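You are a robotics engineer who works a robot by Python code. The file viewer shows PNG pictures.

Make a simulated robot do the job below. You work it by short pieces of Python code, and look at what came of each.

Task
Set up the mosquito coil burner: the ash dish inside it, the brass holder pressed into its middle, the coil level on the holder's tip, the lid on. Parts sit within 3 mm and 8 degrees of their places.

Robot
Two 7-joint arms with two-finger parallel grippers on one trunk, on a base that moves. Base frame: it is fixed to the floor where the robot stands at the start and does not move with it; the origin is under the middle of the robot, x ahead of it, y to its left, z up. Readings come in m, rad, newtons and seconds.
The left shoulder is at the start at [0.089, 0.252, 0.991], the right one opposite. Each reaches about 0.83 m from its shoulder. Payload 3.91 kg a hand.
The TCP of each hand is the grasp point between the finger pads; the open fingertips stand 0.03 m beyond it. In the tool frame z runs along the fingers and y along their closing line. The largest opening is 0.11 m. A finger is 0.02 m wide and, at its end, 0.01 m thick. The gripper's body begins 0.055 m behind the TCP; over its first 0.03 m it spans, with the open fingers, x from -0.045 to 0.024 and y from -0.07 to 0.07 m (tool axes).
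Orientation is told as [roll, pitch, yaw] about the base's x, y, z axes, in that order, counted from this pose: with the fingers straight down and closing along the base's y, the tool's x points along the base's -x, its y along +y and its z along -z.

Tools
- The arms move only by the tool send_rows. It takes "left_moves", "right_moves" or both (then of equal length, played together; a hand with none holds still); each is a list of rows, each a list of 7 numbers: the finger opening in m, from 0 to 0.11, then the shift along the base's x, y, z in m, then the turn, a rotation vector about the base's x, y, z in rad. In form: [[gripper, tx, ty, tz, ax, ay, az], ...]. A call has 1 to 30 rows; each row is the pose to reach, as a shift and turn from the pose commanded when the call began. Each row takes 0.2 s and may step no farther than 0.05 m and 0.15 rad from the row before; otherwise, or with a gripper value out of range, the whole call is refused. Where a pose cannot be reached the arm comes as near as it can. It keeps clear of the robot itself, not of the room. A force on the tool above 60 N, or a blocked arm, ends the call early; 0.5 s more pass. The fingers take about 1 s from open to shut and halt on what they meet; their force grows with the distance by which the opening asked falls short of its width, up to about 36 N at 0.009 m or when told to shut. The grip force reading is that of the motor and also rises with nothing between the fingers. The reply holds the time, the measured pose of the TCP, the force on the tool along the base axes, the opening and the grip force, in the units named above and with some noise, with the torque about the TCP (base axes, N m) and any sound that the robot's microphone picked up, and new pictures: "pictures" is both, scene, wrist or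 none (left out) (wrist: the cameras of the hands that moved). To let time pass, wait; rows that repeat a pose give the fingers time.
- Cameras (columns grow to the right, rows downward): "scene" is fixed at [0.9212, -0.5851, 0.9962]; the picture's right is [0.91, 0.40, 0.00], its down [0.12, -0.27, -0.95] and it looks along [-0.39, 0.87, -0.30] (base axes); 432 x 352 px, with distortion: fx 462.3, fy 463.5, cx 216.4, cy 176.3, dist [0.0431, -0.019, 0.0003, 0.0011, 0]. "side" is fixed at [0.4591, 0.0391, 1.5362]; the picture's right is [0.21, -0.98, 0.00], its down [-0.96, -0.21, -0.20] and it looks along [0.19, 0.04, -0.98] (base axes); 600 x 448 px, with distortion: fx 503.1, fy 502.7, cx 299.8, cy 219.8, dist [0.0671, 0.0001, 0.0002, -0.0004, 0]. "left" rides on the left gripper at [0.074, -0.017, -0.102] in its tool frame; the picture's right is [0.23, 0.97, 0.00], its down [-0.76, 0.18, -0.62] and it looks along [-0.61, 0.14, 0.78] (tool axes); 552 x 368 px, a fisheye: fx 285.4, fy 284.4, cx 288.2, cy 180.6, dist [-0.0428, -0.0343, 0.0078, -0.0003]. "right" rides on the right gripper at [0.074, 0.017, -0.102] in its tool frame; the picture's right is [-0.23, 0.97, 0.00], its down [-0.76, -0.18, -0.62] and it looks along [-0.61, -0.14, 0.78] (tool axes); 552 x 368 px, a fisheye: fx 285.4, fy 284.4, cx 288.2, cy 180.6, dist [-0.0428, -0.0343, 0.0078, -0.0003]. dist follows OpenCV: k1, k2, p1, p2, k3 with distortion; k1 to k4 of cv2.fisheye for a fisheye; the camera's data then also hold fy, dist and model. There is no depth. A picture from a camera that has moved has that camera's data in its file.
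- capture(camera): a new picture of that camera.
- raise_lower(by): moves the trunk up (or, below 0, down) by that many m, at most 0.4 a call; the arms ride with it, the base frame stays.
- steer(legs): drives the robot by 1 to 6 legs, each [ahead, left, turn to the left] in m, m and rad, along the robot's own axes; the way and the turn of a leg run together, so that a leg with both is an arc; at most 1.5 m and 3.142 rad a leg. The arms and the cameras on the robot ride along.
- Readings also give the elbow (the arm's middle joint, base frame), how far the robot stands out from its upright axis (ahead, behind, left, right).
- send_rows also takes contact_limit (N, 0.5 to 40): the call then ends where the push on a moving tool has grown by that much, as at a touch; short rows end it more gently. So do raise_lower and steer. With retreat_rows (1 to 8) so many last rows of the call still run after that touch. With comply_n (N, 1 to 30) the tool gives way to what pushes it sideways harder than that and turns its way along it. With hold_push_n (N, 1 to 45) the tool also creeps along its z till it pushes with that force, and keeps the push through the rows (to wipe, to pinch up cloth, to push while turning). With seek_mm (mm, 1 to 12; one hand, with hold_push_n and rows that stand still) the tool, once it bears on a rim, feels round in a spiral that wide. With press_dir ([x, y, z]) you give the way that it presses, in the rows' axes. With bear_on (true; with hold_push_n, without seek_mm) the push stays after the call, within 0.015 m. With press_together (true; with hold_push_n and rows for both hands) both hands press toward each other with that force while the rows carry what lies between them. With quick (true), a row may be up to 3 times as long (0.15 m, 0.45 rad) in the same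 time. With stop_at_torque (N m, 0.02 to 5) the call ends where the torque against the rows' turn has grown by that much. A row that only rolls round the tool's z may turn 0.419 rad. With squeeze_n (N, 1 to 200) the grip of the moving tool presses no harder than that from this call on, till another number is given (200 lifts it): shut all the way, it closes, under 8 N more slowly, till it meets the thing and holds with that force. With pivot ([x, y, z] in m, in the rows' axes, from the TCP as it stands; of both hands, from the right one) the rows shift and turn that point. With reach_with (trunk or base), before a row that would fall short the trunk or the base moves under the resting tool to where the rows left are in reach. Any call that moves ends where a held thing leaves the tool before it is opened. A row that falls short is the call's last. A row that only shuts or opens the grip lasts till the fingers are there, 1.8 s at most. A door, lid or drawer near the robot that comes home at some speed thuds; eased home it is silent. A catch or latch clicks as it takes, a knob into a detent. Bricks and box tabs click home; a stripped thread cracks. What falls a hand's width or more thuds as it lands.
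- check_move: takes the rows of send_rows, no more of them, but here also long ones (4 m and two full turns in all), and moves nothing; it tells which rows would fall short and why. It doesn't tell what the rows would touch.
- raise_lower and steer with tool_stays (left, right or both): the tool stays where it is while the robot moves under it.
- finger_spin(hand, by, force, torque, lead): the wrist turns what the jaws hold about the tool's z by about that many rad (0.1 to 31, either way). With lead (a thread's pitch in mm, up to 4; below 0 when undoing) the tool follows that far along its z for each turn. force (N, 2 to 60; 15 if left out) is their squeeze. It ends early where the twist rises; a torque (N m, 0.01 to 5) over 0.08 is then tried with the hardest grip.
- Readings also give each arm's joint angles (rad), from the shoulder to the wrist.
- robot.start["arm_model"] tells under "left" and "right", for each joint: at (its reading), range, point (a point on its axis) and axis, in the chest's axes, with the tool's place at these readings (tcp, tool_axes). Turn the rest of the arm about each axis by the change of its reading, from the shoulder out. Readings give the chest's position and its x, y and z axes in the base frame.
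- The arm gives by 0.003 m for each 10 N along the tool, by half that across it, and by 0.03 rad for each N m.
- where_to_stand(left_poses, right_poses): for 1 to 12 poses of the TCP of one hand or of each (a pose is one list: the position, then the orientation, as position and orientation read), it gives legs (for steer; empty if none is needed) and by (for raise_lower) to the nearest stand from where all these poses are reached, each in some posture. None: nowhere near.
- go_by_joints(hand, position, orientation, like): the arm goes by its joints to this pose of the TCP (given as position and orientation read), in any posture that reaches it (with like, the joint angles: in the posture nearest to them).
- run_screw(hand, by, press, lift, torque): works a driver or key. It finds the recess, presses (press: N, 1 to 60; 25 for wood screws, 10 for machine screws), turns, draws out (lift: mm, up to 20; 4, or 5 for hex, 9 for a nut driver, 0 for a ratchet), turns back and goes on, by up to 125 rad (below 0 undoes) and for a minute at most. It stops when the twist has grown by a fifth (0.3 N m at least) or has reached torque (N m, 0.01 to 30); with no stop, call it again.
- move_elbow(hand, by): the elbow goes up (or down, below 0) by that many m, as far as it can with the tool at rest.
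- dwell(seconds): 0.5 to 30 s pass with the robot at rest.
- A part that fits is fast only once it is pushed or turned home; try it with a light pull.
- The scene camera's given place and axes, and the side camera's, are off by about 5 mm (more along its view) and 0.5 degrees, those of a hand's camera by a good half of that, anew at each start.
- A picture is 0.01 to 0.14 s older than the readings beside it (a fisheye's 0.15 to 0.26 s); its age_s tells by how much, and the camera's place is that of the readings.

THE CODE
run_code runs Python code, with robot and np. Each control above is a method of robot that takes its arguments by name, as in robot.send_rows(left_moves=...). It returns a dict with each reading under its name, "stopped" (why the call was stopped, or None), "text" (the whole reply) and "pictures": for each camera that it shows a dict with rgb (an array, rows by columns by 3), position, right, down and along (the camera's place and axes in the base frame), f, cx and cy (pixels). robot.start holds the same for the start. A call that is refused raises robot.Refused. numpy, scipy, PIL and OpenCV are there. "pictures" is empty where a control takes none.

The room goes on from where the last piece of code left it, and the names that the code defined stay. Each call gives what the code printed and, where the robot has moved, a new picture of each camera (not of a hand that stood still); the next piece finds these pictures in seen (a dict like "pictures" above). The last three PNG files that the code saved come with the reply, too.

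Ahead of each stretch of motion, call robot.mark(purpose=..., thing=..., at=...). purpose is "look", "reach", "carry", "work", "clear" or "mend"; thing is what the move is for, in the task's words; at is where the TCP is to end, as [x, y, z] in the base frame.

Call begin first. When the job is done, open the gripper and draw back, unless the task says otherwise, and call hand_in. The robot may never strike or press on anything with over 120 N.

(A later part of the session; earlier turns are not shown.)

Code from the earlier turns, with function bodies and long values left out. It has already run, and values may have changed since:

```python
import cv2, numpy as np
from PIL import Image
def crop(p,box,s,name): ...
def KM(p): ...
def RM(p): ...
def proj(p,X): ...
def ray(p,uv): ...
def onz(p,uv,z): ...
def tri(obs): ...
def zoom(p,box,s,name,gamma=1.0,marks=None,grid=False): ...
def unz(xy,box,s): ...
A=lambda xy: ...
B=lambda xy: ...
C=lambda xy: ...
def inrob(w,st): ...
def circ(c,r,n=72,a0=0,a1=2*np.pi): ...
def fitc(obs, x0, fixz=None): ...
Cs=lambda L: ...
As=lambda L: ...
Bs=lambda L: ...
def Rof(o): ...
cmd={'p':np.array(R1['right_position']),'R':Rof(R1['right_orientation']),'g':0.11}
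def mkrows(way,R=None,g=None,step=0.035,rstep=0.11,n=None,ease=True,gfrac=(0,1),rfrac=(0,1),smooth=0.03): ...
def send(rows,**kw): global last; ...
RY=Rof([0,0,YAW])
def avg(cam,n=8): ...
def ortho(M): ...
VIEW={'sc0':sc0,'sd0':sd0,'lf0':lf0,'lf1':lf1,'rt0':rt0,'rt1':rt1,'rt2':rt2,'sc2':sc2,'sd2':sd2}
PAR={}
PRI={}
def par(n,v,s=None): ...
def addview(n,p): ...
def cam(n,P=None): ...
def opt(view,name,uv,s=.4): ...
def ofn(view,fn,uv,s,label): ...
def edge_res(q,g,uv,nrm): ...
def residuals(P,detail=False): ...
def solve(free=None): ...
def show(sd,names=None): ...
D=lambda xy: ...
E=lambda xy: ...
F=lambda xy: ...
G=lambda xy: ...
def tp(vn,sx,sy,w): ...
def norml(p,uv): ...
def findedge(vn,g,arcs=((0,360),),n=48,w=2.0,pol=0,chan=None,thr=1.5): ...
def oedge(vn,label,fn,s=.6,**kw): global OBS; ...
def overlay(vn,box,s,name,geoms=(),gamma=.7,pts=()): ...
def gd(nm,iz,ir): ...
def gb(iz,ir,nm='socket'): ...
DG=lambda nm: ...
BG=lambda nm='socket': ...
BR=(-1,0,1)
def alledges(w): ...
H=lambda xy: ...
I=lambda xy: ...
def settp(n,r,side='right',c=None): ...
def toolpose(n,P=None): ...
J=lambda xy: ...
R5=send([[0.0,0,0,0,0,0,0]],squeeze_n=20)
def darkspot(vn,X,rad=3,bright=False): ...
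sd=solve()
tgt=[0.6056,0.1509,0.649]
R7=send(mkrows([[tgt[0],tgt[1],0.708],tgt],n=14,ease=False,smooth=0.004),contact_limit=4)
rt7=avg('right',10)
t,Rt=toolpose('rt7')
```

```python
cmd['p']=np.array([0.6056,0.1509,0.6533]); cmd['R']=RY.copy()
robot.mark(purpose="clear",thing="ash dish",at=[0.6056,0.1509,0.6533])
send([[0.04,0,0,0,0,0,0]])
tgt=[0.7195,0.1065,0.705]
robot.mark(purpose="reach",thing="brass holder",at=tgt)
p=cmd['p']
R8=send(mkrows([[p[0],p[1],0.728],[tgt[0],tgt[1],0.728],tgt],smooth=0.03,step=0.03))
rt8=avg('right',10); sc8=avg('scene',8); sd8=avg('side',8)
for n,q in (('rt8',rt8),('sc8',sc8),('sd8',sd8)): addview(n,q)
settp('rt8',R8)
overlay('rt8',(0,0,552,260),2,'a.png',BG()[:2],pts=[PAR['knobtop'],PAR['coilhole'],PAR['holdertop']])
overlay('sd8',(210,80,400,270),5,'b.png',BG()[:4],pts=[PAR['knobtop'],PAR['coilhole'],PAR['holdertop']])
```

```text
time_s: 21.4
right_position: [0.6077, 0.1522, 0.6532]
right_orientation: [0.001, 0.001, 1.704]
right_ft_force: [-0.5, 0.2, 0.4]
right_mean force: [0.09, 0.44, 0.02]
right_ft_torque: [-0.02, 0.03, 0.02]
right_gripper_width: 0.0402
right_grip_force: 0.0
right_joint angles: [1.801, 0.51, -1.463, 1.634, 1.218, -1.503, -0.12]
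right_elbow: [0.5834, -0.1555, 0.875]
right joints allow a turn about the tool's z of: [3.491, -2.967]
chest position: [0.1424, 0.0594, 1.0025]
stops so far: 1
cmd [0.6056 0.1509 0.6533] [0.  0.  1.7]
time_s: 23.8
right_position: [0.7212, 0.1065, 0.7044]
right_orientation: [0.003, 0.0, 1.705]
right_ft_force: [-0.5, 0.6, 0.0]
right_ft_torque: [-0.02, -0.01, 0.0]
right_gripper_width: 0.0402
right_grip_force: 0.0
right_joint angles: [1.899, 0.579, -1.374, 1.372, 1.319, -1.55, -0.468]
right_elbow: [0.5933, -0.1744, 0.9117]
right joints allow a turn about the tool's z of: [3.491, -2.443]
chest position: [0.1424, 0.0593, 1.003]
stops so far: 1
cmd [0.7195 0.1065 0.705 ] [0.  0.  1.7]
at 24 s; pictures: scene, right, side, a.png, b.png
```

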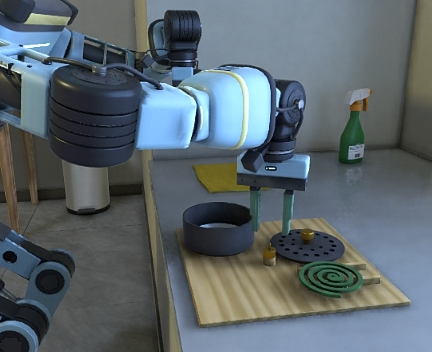

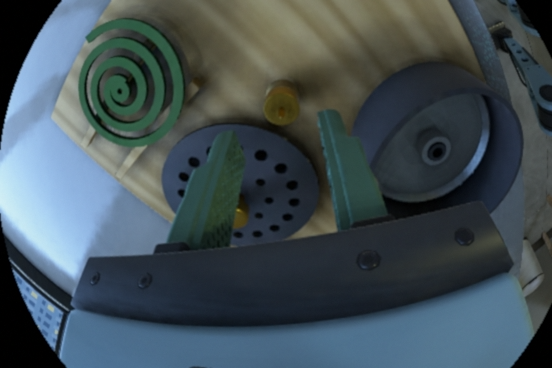

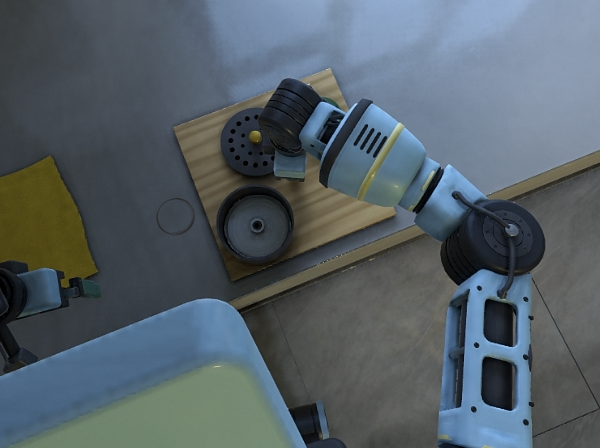

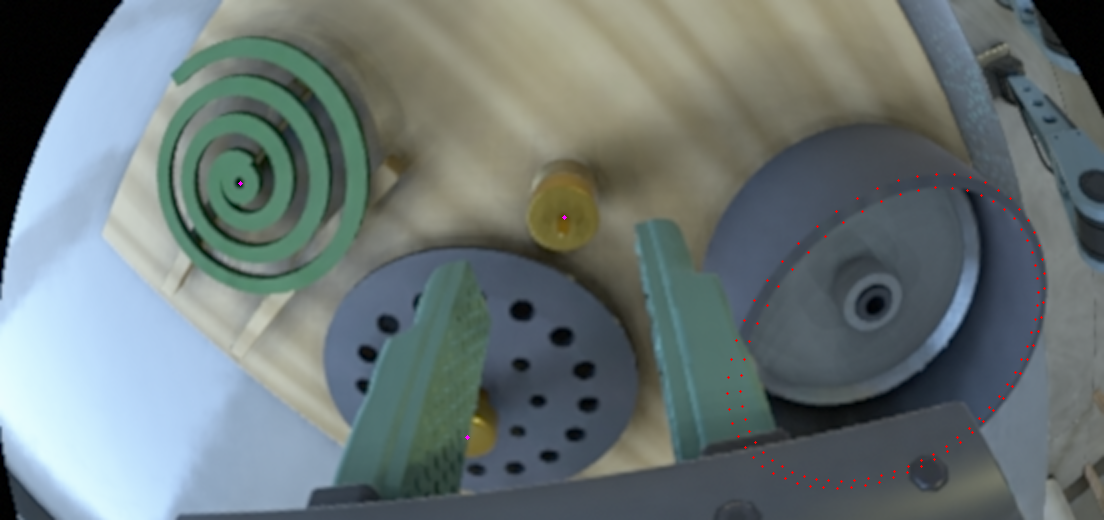

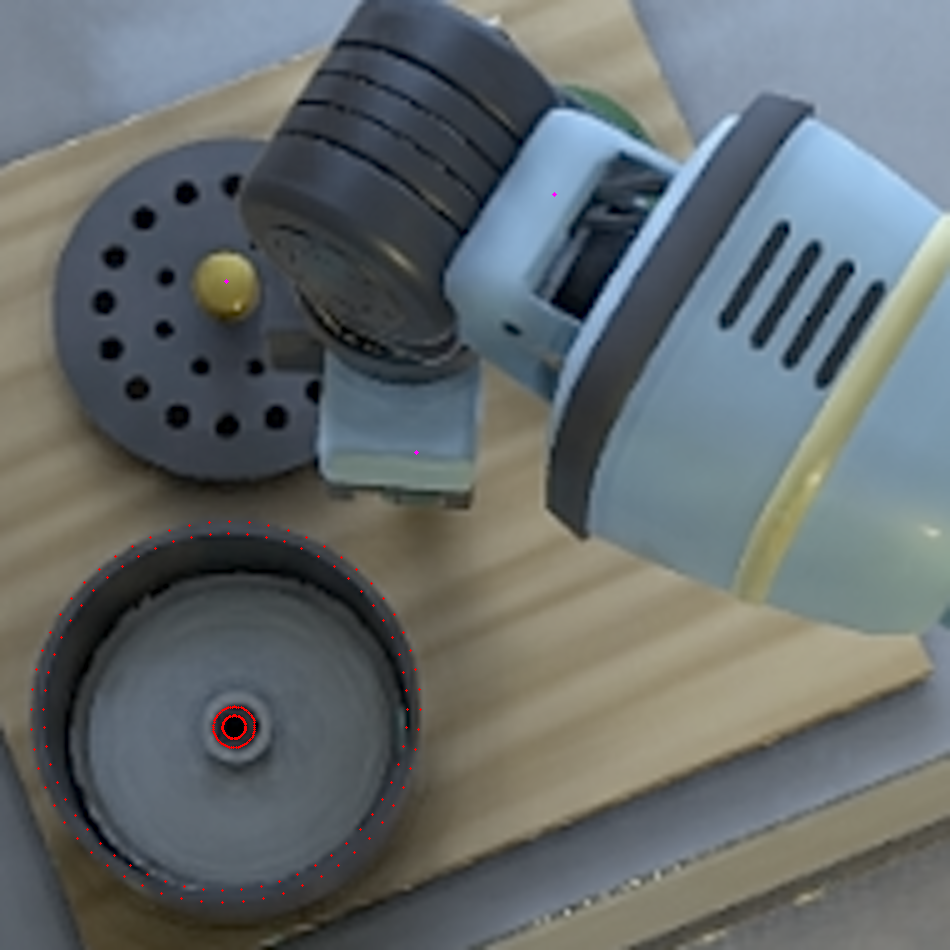

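```python
# lid hole pattern as extra calibration marks
hs=onz(cam('sd0'),Cs([(281,222),(428,366),(272,511),(124,362)]),0.626); c=hs.mean(0); 
a0=np.arctan2(*(hs[0]-c)[1::-1]); par('lid',[c[0],c[1],0.626,np.linalg.norm(hs[0]-c),a0*0.05])
def lh(k,nm='lid'): return lambda P:np.array([P[nm][0]+P['lid'][3]*np.cos(P[nm][4]/.05+k*np.pi/8),P[nm][1]+P['lid'][3]*np.sin(P[nm][4]/.05+k*np.pi/8),P[nm][2]])
for k in range(16): ofn('sd0',lh(k),darkspot('sd0',lh(k)(PAR),3.5),.4,'lh%d'%k)
sd=solve(['lid'])
par('holdg',[0.0105,-0.0125,0.0125],.004)  # radius, brass bottom dz, pin top dz
def gh(iz,nm='holdertop',r=None): return lambda P:[P[nm][0],P[nm][1],P[nm][2]+(P['holdg'][iz] if iz is not None else 0),P['holdg'][0] if r is None else r]
HG=lambda nm='holdertop':[gh(None,nm)(PAR),gh(1,nm)(PAR),gh(2,nm,0.0015)(PAR)]
LH=lambda nm='lid':[lh(k,nm)(PAR) for k in range(16)]
a=overlay('rt6',(50,40,190,220),5,None,HG(),pts=LH()); b=overlay('rt7',(20,70,160,250),5,None,HG(),pts=LH())
Image.fromarray(np.hstack([a,b])).save('a.png')
overlay('rt8',(160,65,330,250),6,'b.png',HG(),pts=LH())
overlay('sc0',(255,220,355,275),12,'c.png',HG(),pts=LH())
print(PAR['lid'])
```

```text
[0.76602379 0.1892164  0.62594306 0.04781034 0.00989061]
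at 24 s; pictures: a.png, b.png, c.png
```

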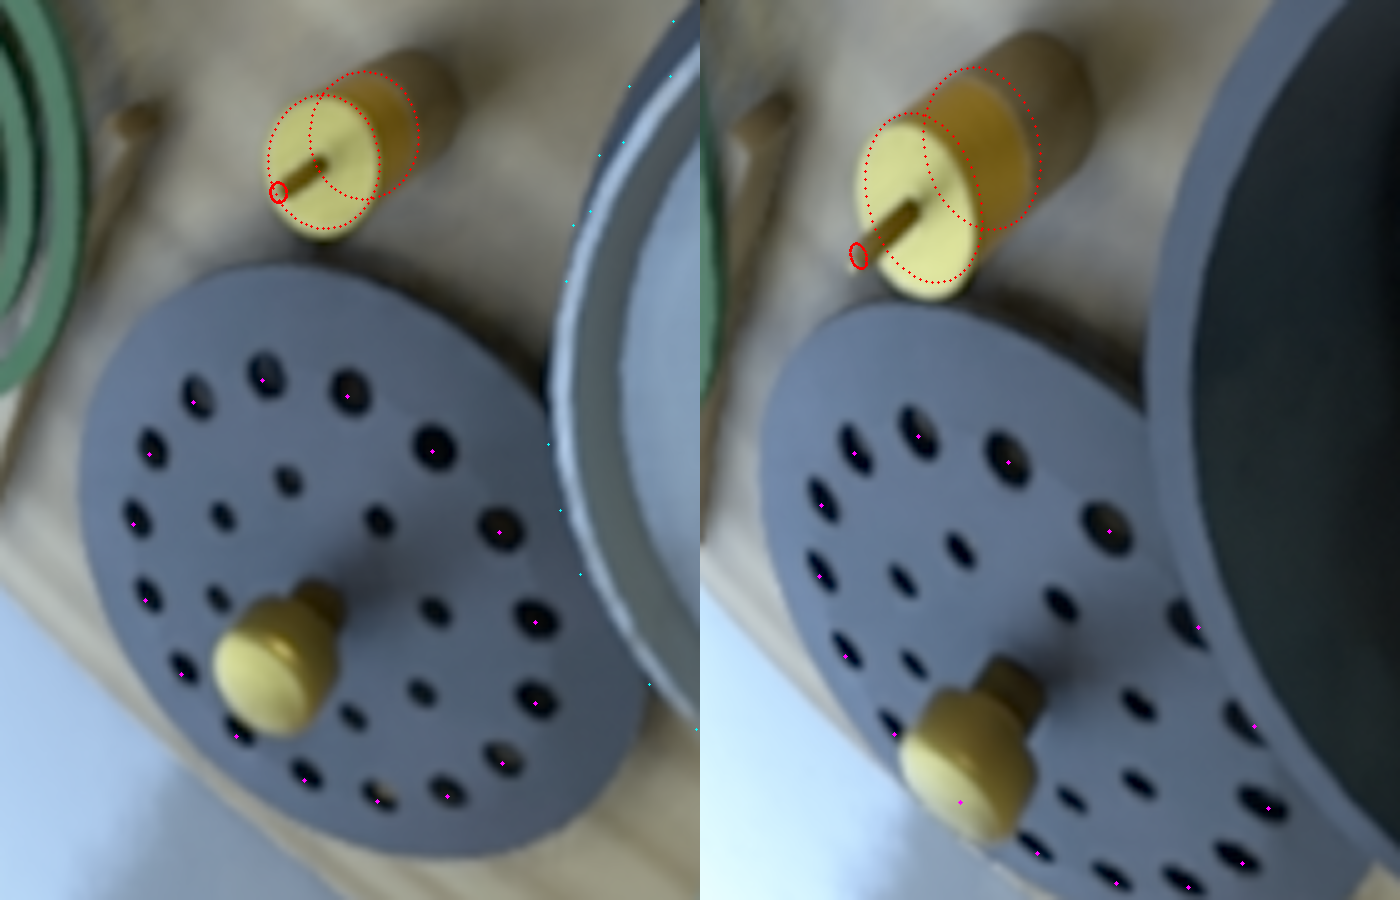

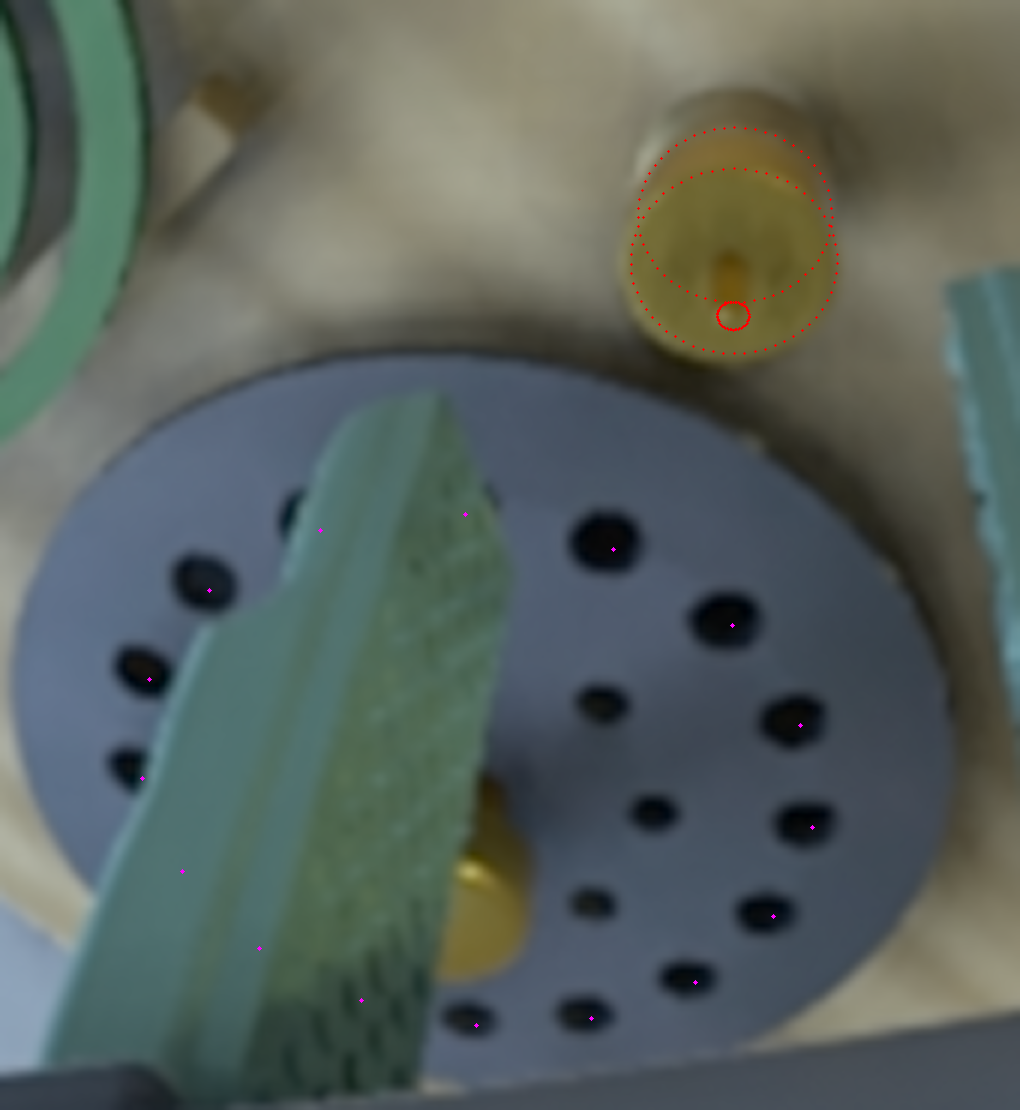

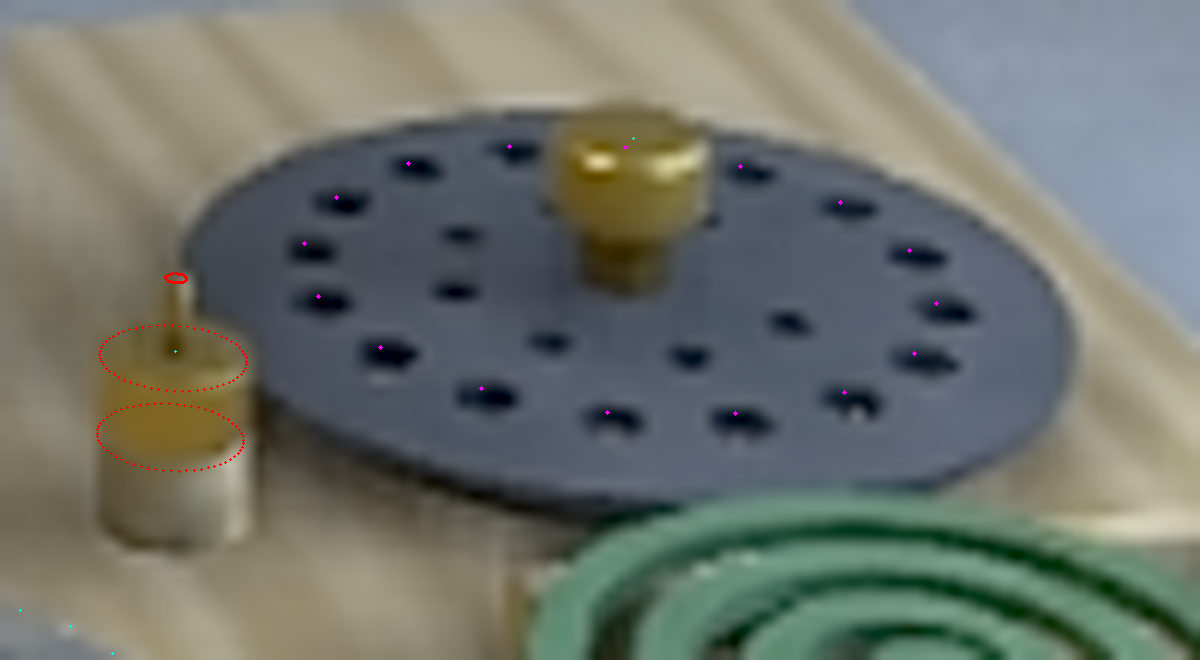

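```python
def addholes(vn,test,rad,nm='lid',s=.4):
    for k in range(16):
        X=lh(k,nm)(PAR); uv=proj(cam(vn),X)[0]
        if test(uv): ofn(vn,lh(k,nm),darkspot(vn,X,rad),s,'lh%d'%k)
addholes('rt6',lambda u:not(u[0]<102 and u[1]>180),6.5)
addholes('rt7',lambda u:u[0]<110 and not(u[0]<85 and u[1]>205) and u[1]<245,7)
addholes('rt8',lambda u:(u[0]>255) or (u[0]<200 and u[1]<170),8)
addholes('sc0',lambda u:not(296<u[0]<319 and u[1]<236),3.6)
opt('rt8','coilhole',darkspot('rt8',PAR['coilhole'],3.5),.4)
opt('rt8','cornerFR',unz((103,234),(0,0),2),1)
sd=solve()
for w in (3,1.5):
    oedge('rt6','htop',gh(None),pol=-1,w=w,n=20)
    oedge('rt7','htop',gh(None),pol=-1,w=w,n=20)
    oedge('rt8','htop',gh(None),arcs=((10,170),),chan=(1,0,-1),pol=-1,w=w,n=20,s=1)
    oedge('rt7','hbot',gh(1),arcs=((150,250),),chan=(1,0,-1),pol=-1,w=w,n=20,s=1)
    oedge('rt7','rimin',gb(0,2),arcs=((-60,45),(170,240)),pol=1,w=w+1)
    oedge('rt7','rimout',gb(0,1),arcs=((-80,-10),(170,250)),pol=1,w=w+1)
    oedge('rt7','sockin',gb(None,4),pol=1,w=w,n=16,thr=.7)
    oedge('rt8','sockin',gb(None,4),pol=1,w=w,n=16,thr=.7)
    oedge('rt8','rimin',gb(0,2),arcs=((-80,0),),pol=0,w=1.5)
    oedge('rt8','rimout',gb(0,1),arcs=((150,240),),pol=1,w=w)
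    sd=solve()
show(sd); 
import io,contextlib
f=io.StringIO()
with contextlib.redirect_stdout(f): residuals(PAR,True)
print('\n'.join(l for l in f.getvalue().split('\n') if l.startswith(('rt6','rt7','rt8')) and ' lh' not in l))
overlay('rt7',(20,0,470,250),3,'a.png',HG()+BG()[:4],pts=LH(),gamma=.55)
overlay('rt8',(250,55,540,230),4,'b.png',HG()+BG()[:4],pts=LH(),gamma=.55)
```

```text
m_scene [ -0.2   0.4 -10.3   3.2  -7.9  -3.1] +- [1.8 1.8 2.  2.2 2.3 1.9]
m_side [ 2.   0.2  2.3  5.  -0.1 -9.2] +- [2.7 2.6 1.7 2.8 2.9 1.9]
m_left [-0.6 -0.8 -3.   5.4 -6.4  0.2] +- [0.9 1.1 0.9 3.1 2.6 2.2]
m_right [ 4.1 -1.2  8.1  6.5 -4.1 -5.1] +- [0.2 0.4 0.5 1.5 1.4 1.6]
v_lf0 [-0.1  0.3 -0.   0.5  0.1  0.2] +- [0.4 0.4 0.4 1.2 1.2 1.2]
v_lf1 [ 0.2 -0.3  0.   0.2 -0.4  0.1] +- [0.4 0.4 0.4 1.2 1.2 1.2]
v_rt0 [-0.  0. -0.  0.  0. -0.] +- [0.4 0.4 0.4 1.2 1.2 1.2]
v_rt1 [ 0.1  0.2  0.4  0.4 -0.7  0.4] +- [0.3 0.4 0.4 1.1 1.2 1.2]
v_rt2 [-0.1 -0.   0.2  0.4  1.1 -0.5] +- [0.3 0.3 0.3 1.2 1.3 1.2]
dishhub [ 6.998e+02 -1.000e-01  6.297e+02] +- [0.3 0.4 0.5]
holdertop [720.5 107.  640.6] +- [0.3 0.4 0.6]
knobtop [767.5 188.6 648.5] +- [0.7 0.9 1. ]
coilhole [833.6  77.4 630.1] +- [0.5 0.6 0.7]
coilend [853.3  28.6 628.3] +- [1.  1.1 1.3]
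rail1 [874.8 154.1 624. ] +- [1.1 1.7 1.7]
rail2 [900.7 116.  623.9] +- [1.1 1.7 1.7]
cornerFR [948.5  81.6 611.1] +- [1.1 1.1 1.3]
cornerNR [684.2 -97.1 611.9] +- [1.1 1.4 1.6]
cornerNL [499.1 174.2 612.1] +- [0.6 0.7 1.2]
cornerFL [764.2 350.5 614.4] +- [1.4 2.  2.3]
socket [606.7 150.2 636.4] +- [0.3 0.3 0.5]
fing [ 9.4 29.8  1.2] +- [0.2 0.4 0.2]
dishg [ -8.1  61.7  13.    8.5 -14.6  55.5] +- [0.2 0.1 5.  0.  0.3 0.1]
burng [ 33.6  67.9  63.7   7.5   4.4 -14.   64. ] +- [0.2 0.1 0.1 6.  0.1 6.  6. ]
v_rt3 [-0.1  0.   0.  -0.   0.2 -0. ] +- [0.3 0.3 0.3 1.2 1.2 1.2]
dish2 [684.5  25.8 629.8] +- [0.3 0.4 0.5]
v_rt4 [ 0.6  0.  -0.2  0.1  0.8 -0. ] +- [0.3 0.2 0.3 1.2 1.2 1.2]
v_rt6 [ 0.1 -0.1  0.1 -0.2 -0.4 -0.2] +- [0.3 0.2 0.3 1.1 1.  0.9]
dish3 [606.6 149.5 697.7] +- [0.3 0.4 0.4]
v_rt7 [-0.7 -0.6 -0.   0.5 -0.3  0.6] +- [0.3 0.3 0.3 1.2 1.  0.9]
dish4 [607.9 150.8 634.3] +- [1000. 1000. 1000.]
v_rt8 [-0.1  0.4 -0.4 -1.2 -1.2 -0.3] +- [0.3 0.3 0.3 1.2 1.1 1. ]
lid [767.4 189.1 624.6  47.9   9.7] +- [0.4 0.5 0.6 0.1 0.1]
holdg [ 10.8 -11.   12.5] +- [0.1 0.4 4. ]
rt6 dishrim ('n', 9, 'mean', np.float64(0.47), 'rms', np.float64(0.89))
rt6 dishrim2 ('n', 17, 'mean', np.float64(-0.2), 'rms', np.float64(0.37))
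rt6 hubin ('n', 24, 'mean', np.float64(0.13), 'rms', np.float64(0.19))
rt6 rimin ('n', 9, 'mean', np.float64(0.2), 'rms', np.float64(0.5))
rt6 rimout ('n', 9, 'mean', np.float64(-0.11), 'rms', np.float64(0.31))
rt6 cornerNL [-0.36 -0.66]
rt6 coilhole [-0.16  0.29]
rt8 coilhole [-0.1   0.03]
rt8 cornerFR [-0.32  0.08]
rt6 htop ('n', 20, 'mean', np.float64(0.04), 'rms', np.float64(0.28))
rt7 htop ('n', 19, 'mean', np.float64(0.01), 'rms', np.float64(0.28))
rt8 htop ('n', 8, 'mean', np.float64(-0.27), 'rms', np.float64(0.58))
rt7 hbot ('n', 6, 'mean', np.float64(-0.03), 'rms', np.float64(0.18))
rt7 rimin ('n', 13, 'mean', np.float64(0.06), 'rms', np.float64(0.13))
rt7 rimout ('n', 16, 'mean', np.float64(-0.0), 'rms', np.float64(0.58))
rt7 sockin ('n', 16, 'mean', np.float64(0.25), 'rms', np.float64(0.32))
rt8 sockin ('n', 16, 'mean', np.float64(-0.47), 'rms', np.float64(0.48))
rt8 rimin ('n', 10, 'mean', np.float64(0.22), 'rms', np.float64(0.25))
rt8 rimout ('n', 12, 'mean', np.float64(0.18), 'rms', np.float64(0.3))
at 24 s; pictures: a.png, b.png
```

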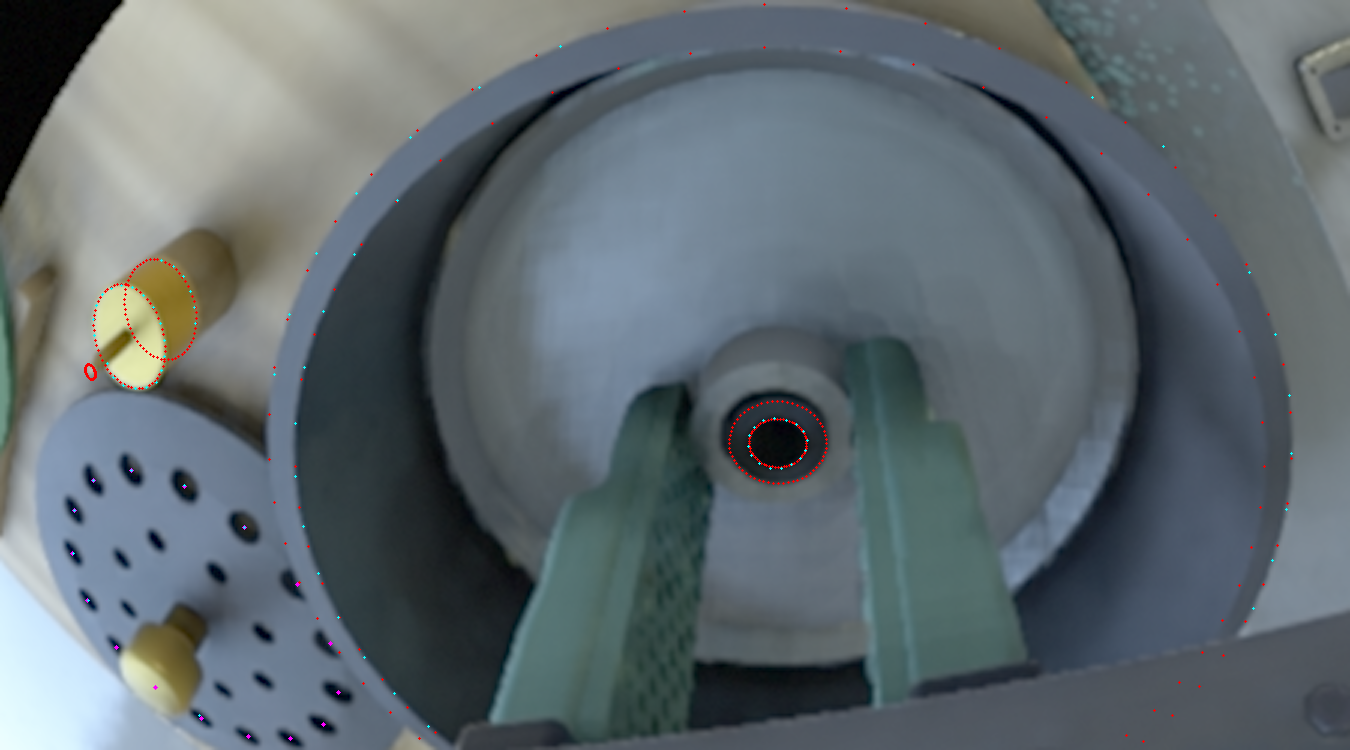

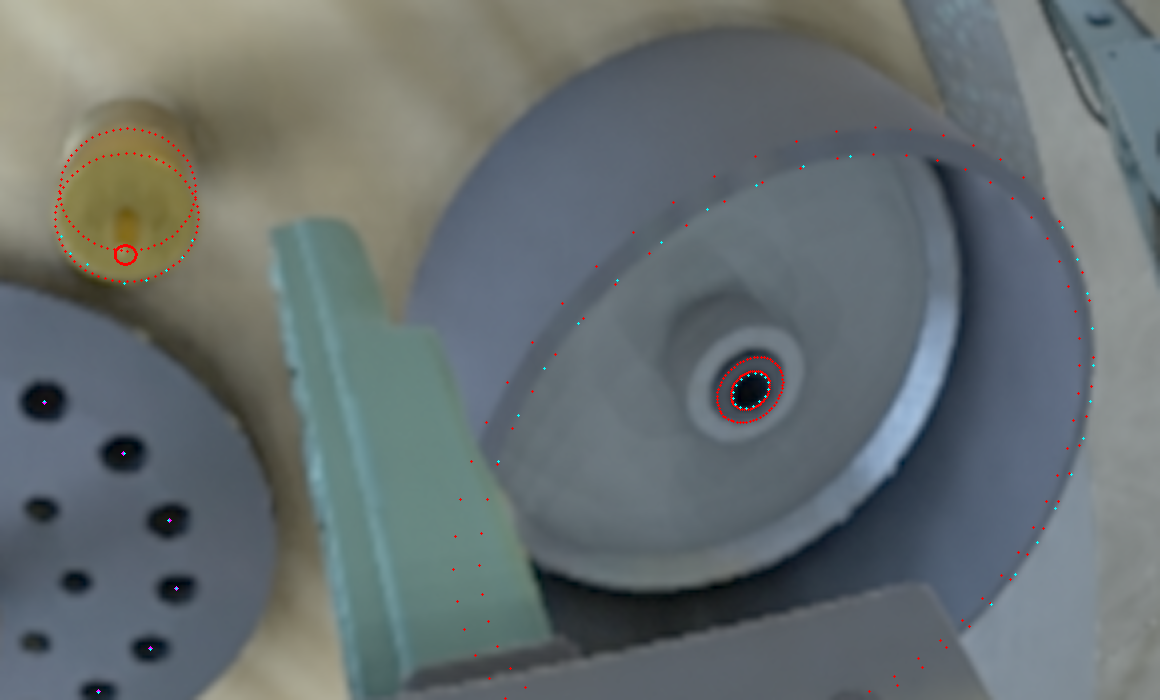

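```python
t,Rt=toolpose('rt8'); want=np.array([PAR['holdertop'][0],PAR['holdertop'][1],0.6617])
tgt=cmd['p']+(want-t); print(tgt)
robot.mark(purpose="reach",thing="brass holder",at=want.tolist())
R9=send(mkrows([tgt],g=0.034,n=5))
rt9=avg('right',10); sc9=avg('scene',8)
for n,q in (('rt9',rt9),('sc9',sc9)): addview(n,q)
settp('rt9',R9)
overlay('rt9',(190,80,380,230),6,'a.png',HG(),pts=LH(),gamma=.6)
overlay('sc9',(235,215,315,280),12,'b.png',HG())
```

```text
[0.71884307 0.10662366 0.66272589]
time_s: 25.1
right_position: [0.7202, 0.1081, 0.6631]
right_orientation: [0.002, 0.0, 1.704]
right_ft_force: [-0.3, 0.6, -0.4]
right_ft_torque: [-0.01, -0.01, -0.01]
right_gripper_width: 0.0345
right_grip_force: 0.0
right_joint angles: [1.834, 0.557, -1.388, 1.323, 1.276, -1.482, -0.489]
right_elbow: [0.5881, -0.1676, 0.8886]
right joints allow a turn about the tool's z of: [4.363, -2.443]
chest position: [0.1423, 0.0594, 1.003]
stops so far: 1
cmd [0.7188 0.1066 0.6627] [0.  0.  1.7]
at 25 s; pictures: scene, right, side, a.png, b.png
```

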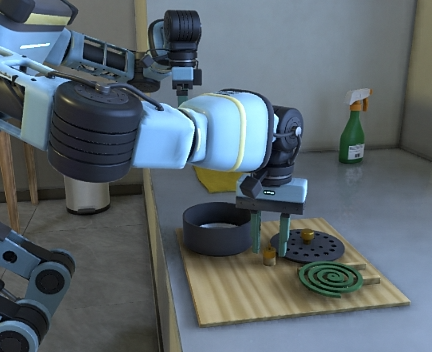

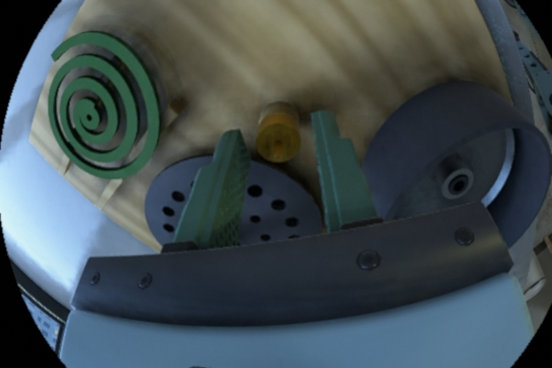

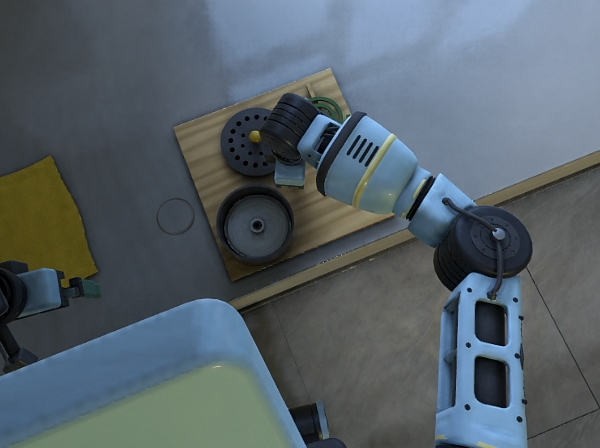

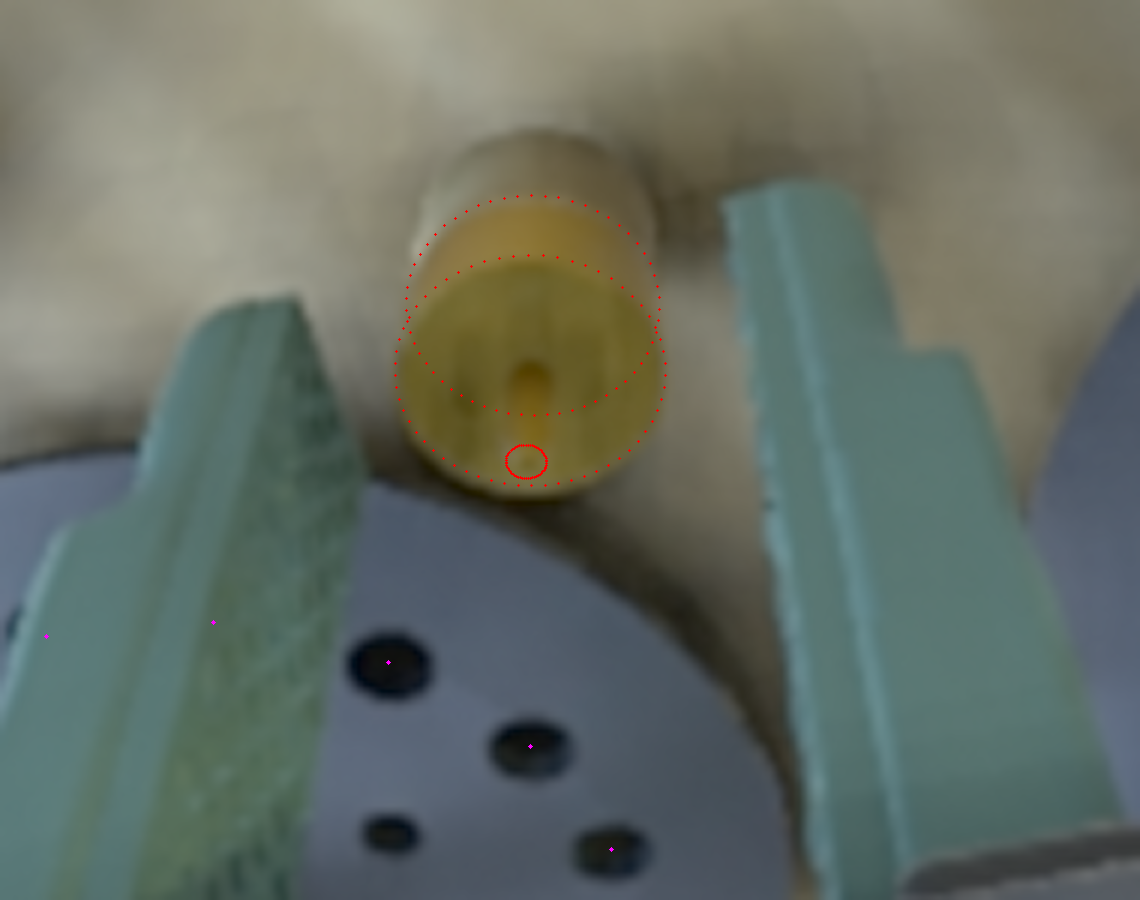

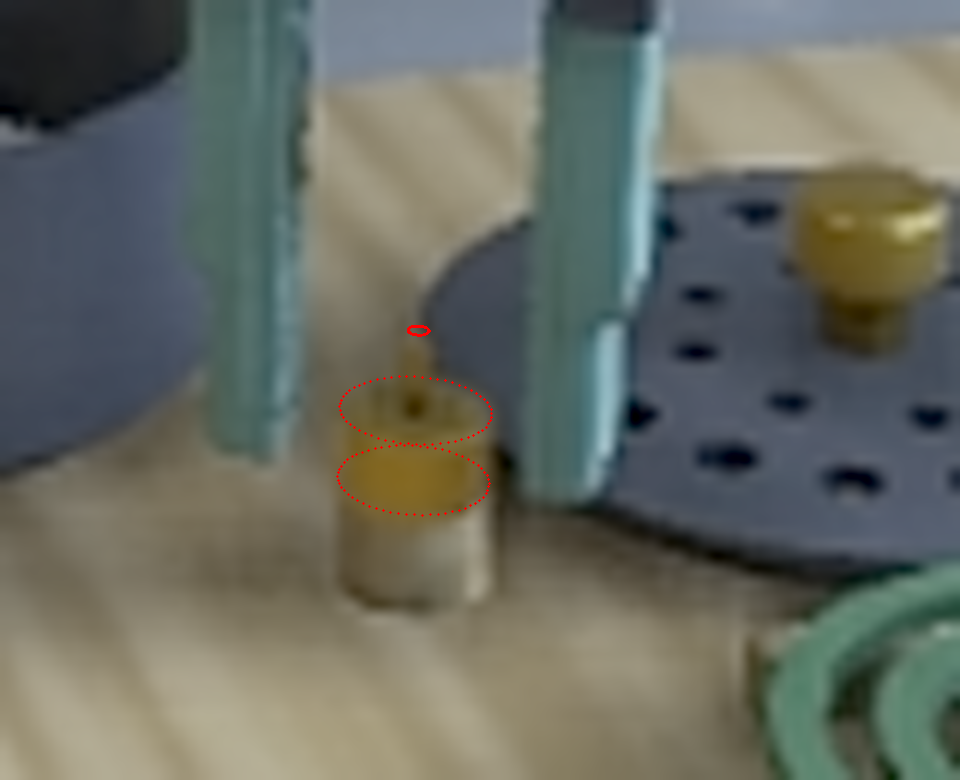

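```python
robot.mark(purpose="reach",thing="brass holder",at=R9['right_position'])
R10=send([[0.0,0,0,0,0,0,0]],squeeze_n=200)
if 0.016<R10['right_gripper_width']<0.024:
    tgt=[0.6053,0.1490,0.707]
    robot.mark(purpose="carry",thing="brass holder",at=[0.6067,0.1502,0.707])
    p=cmd['p']
    R11=send(mkrows([[p[0],p[1],0.742],[tgt[0],tgt[1],0.742],tgt],smooth=0.035,step=0.025))
    rt11=avg('right',12); sc11=avg('scene',10)
    for n,q in (('rt11',rt11),('sc11',sc11)): addview(n,q)
    settp('rt11',R11)
    t,Rt=toolpose('rt11'); par('hold2',t+Rt@np.array([0.0,0,0.0222]))
    overlay('rt11',(190,50,380,200),6,'a.png',HG('hold2')+BG()[:4],gamma=.55)
    overlay('sc11',(175,165,265,245),12,'b.png',HG('hold2'))
```

```text
time_s: 25.6
right_position: [0.7204, 0.108, 0.663]
right_orientation: [0.001, 0.0, 1.704]
right_ft_force: [-0.4, -0.2, 0.5]
right_mean force: [0.45, -0.06, 0.06]
right_ft_torque: [0.01, -0.06, -0.01]
right_gripper_width: 0.0203
right_grip_force: 36.1
right_joint angles: [1.834, 0.557, -1.388, 1.323, 1.276, -1.482, -0.489]
right_elbow: [0.5881, -0.1676, 0.8886]
right joints allow a turn about the tool's z of: [4.363, -2.443]
chest position: [0.1424, 0.0593, 1.003]
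stops so far: 1
cmd [0.7188 0.1066 0.6627] [0.  0.  1.7]
time_s: 28.4
right_position: [0.6055, 0.1493, 0.7085]
right_orientation: [0.002, 0.001, 1.704]
right_ft_force: [-0.1, -0.6, -0.4]
right_ft_torque: [-0.01, -0.02, 0.01]
right_gripper_width: 0.0203
right_grip_force: 36.1
right_joint angles: [1.862, 0.531, -1.398, 1.705, 1.283, -1.606, -0.094]
right_elbow: [0.5894, -0.1584, 0.8943]
right joints allow a turn about the tool's z of: [3.316, -2.967]
chest position: [0.1424, 0.0594, 1.0029]
stops so far: 1
cmd [0.6053 0.149  0.707 ] [0.  0.  1.7]
at 28 s; pictures: scene, right, side, a.png, b.png
```

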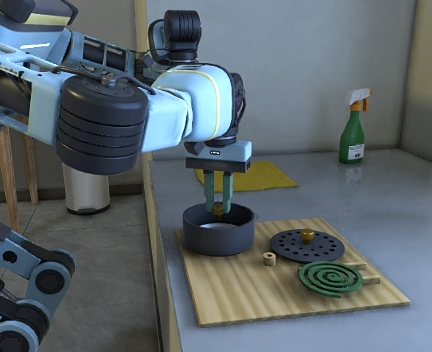

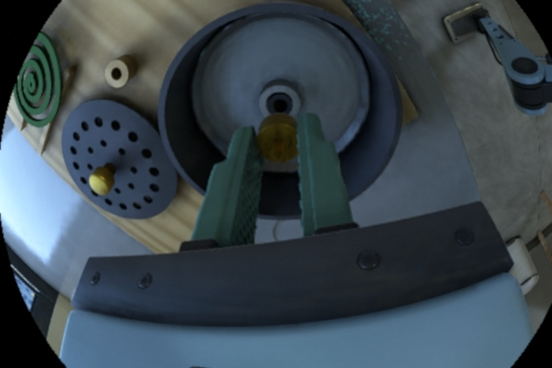

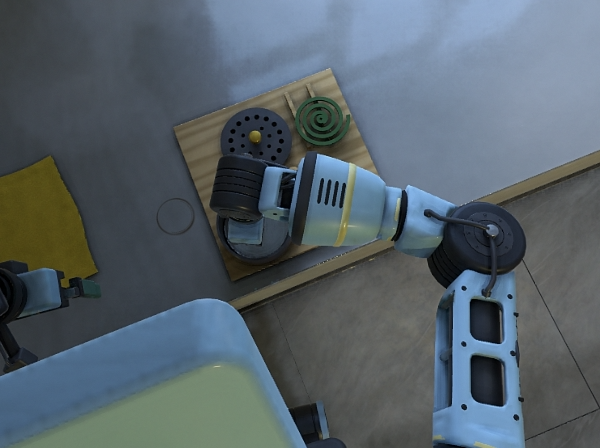

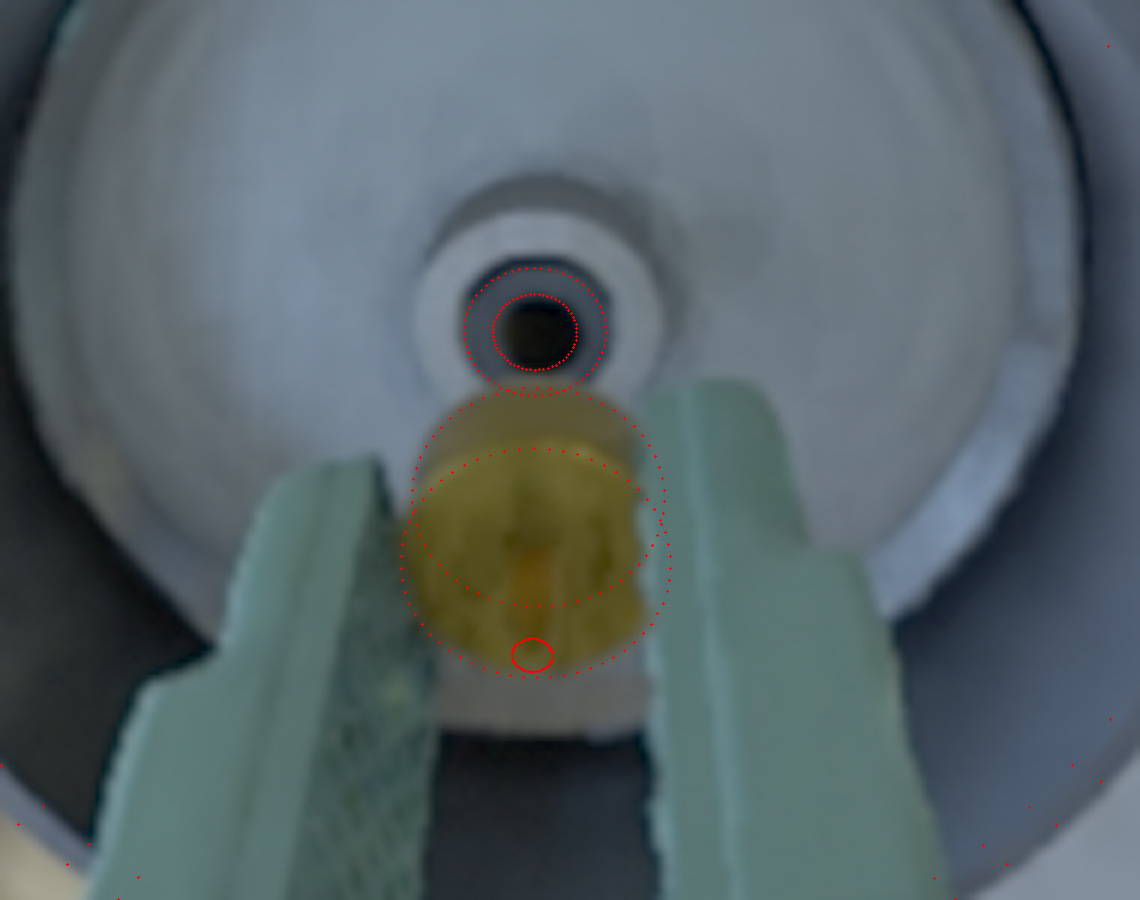

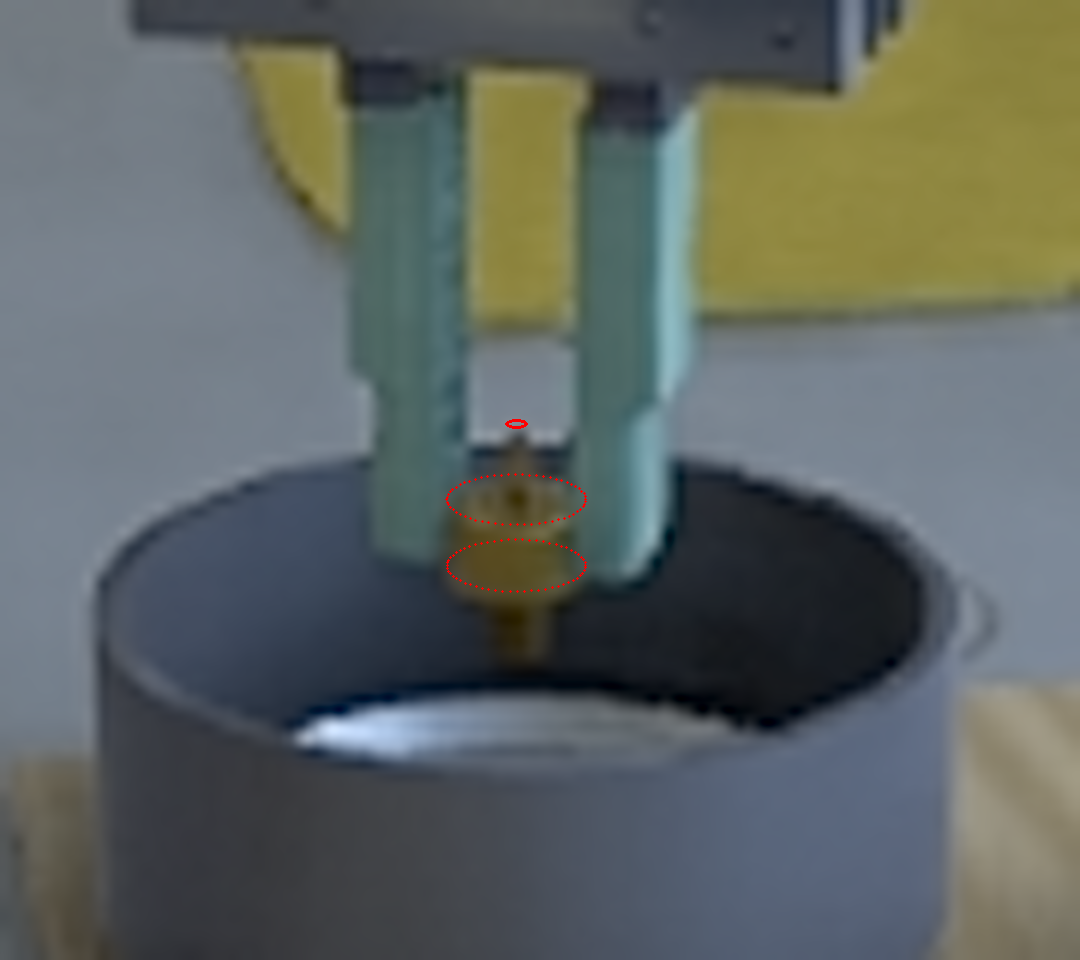

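```python
addholes('rt11',lambda u:not(u[0]<98 and u[1]>186),6.5)
addholes('rt9',lambda u:(u[0]>250 and u[1]<225),9)
opt('rt9','coilhole',darkspot('rt9',PAR['coilhole'],4),.4)
PRI['hold2']=(PRI['hold2'][0],np.array([.01,.01,.0005]))
for w in (2.5,1.5):
    oedge('rt11','sockin',gb(None,4),pol=1,w=w,n=16,thr=.7)
    oedge('rt11','rimin',gb(0,2),arcs=((-60,45),(170,240)),pol=1,w=w,thr=.7)
    oedge('rt11','rimout',gb(0,1),arcs=((-80,-10),(150,250)),pol=1,w=w)
    oedge('rt9','sockin',gb(None,4),pol=1,w=w,n=16,thr=.7)
    oedge('rt9','htop',gh(None),chan=(1,0,-1),arcs=((10,180),),pol=-1,w=w,n=20,s=.8)
    oedge('rt11','htop',gh(None,'hold2'),chan=(0,1,-1),arcs=((50,130),(230,330)),pol=-1,w=w,n=24,s=.8)
    sd=solve()
show(sd,['m_right','v_rt9','v_rt11','socket','hold2','holdertop','holdg','burng','coilhole'])
t,Rt=toolpose('rt11'); print('holder in tool',Rt.T@(PAR['hold2']-t),'need',PAR['socket']-PAR['hold2'],t)
t,Rt=toolpose('rt9'); print('before grip',Rt.T@(PAR['holdertop']-t))
overlay('rt11',(235,70,325,180),10,'a.png',HG('hold2')+BG()[:4],gamma=.5)
overlay('rt9',(235,85,325,175),10,'b.png',HG(),gamma=.5)
overlay('rt11',(50,0,440,240),3,'c.png',BG()[:4],gamma=.5)
```

```text
m_right [ 4.1 -1.3  8.1  6.2 -4.7 -4.3] +- [0.2 0.3 0.5 1.4 1.3 1.5]
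v_rt9 [-0.1 -0.5  0.5 -0.3  0.   0.3] +- [0.2 0.3 0.3 1.2 1.1 1. ]
v_rt11 [ 0.5 -0.  -0.8 -0.4 -0.  -0.1] +- [0.2 0.2 0.3 1.1 0.9 0.8]
socket [606.5 150.3 636.2] +- [0.2 0.3 0.5]
hold2 [605.5 147.6 686.4] +- [0.4 0.5 0.5]
holdertop [720.5 107.1 640.5] +- [0.3 0.4 0.5]
holdg [ 10.8 -11.   12.5] +- [0.1 0.4 4. ]
burng [ 33.7  67.9  63.7   7.5   4.3 -14.   64. ] +- [0.2 0.1 0.1 6.  0.1 6.  6. ]
coilhole [833.7  78.  629.8] +- [0.5 0.5 0.7]
holder in tool [0.00161392 0.00063742 0.02127628] need [ 0.00100377  0.00273576 -0.05024393] [0.60595746 0.14928084 0.70770644]
before grip [ 0.00051022 -0.00035319  0.02308035]
at 28 s; pictures: a.png, b.png, c.png
```

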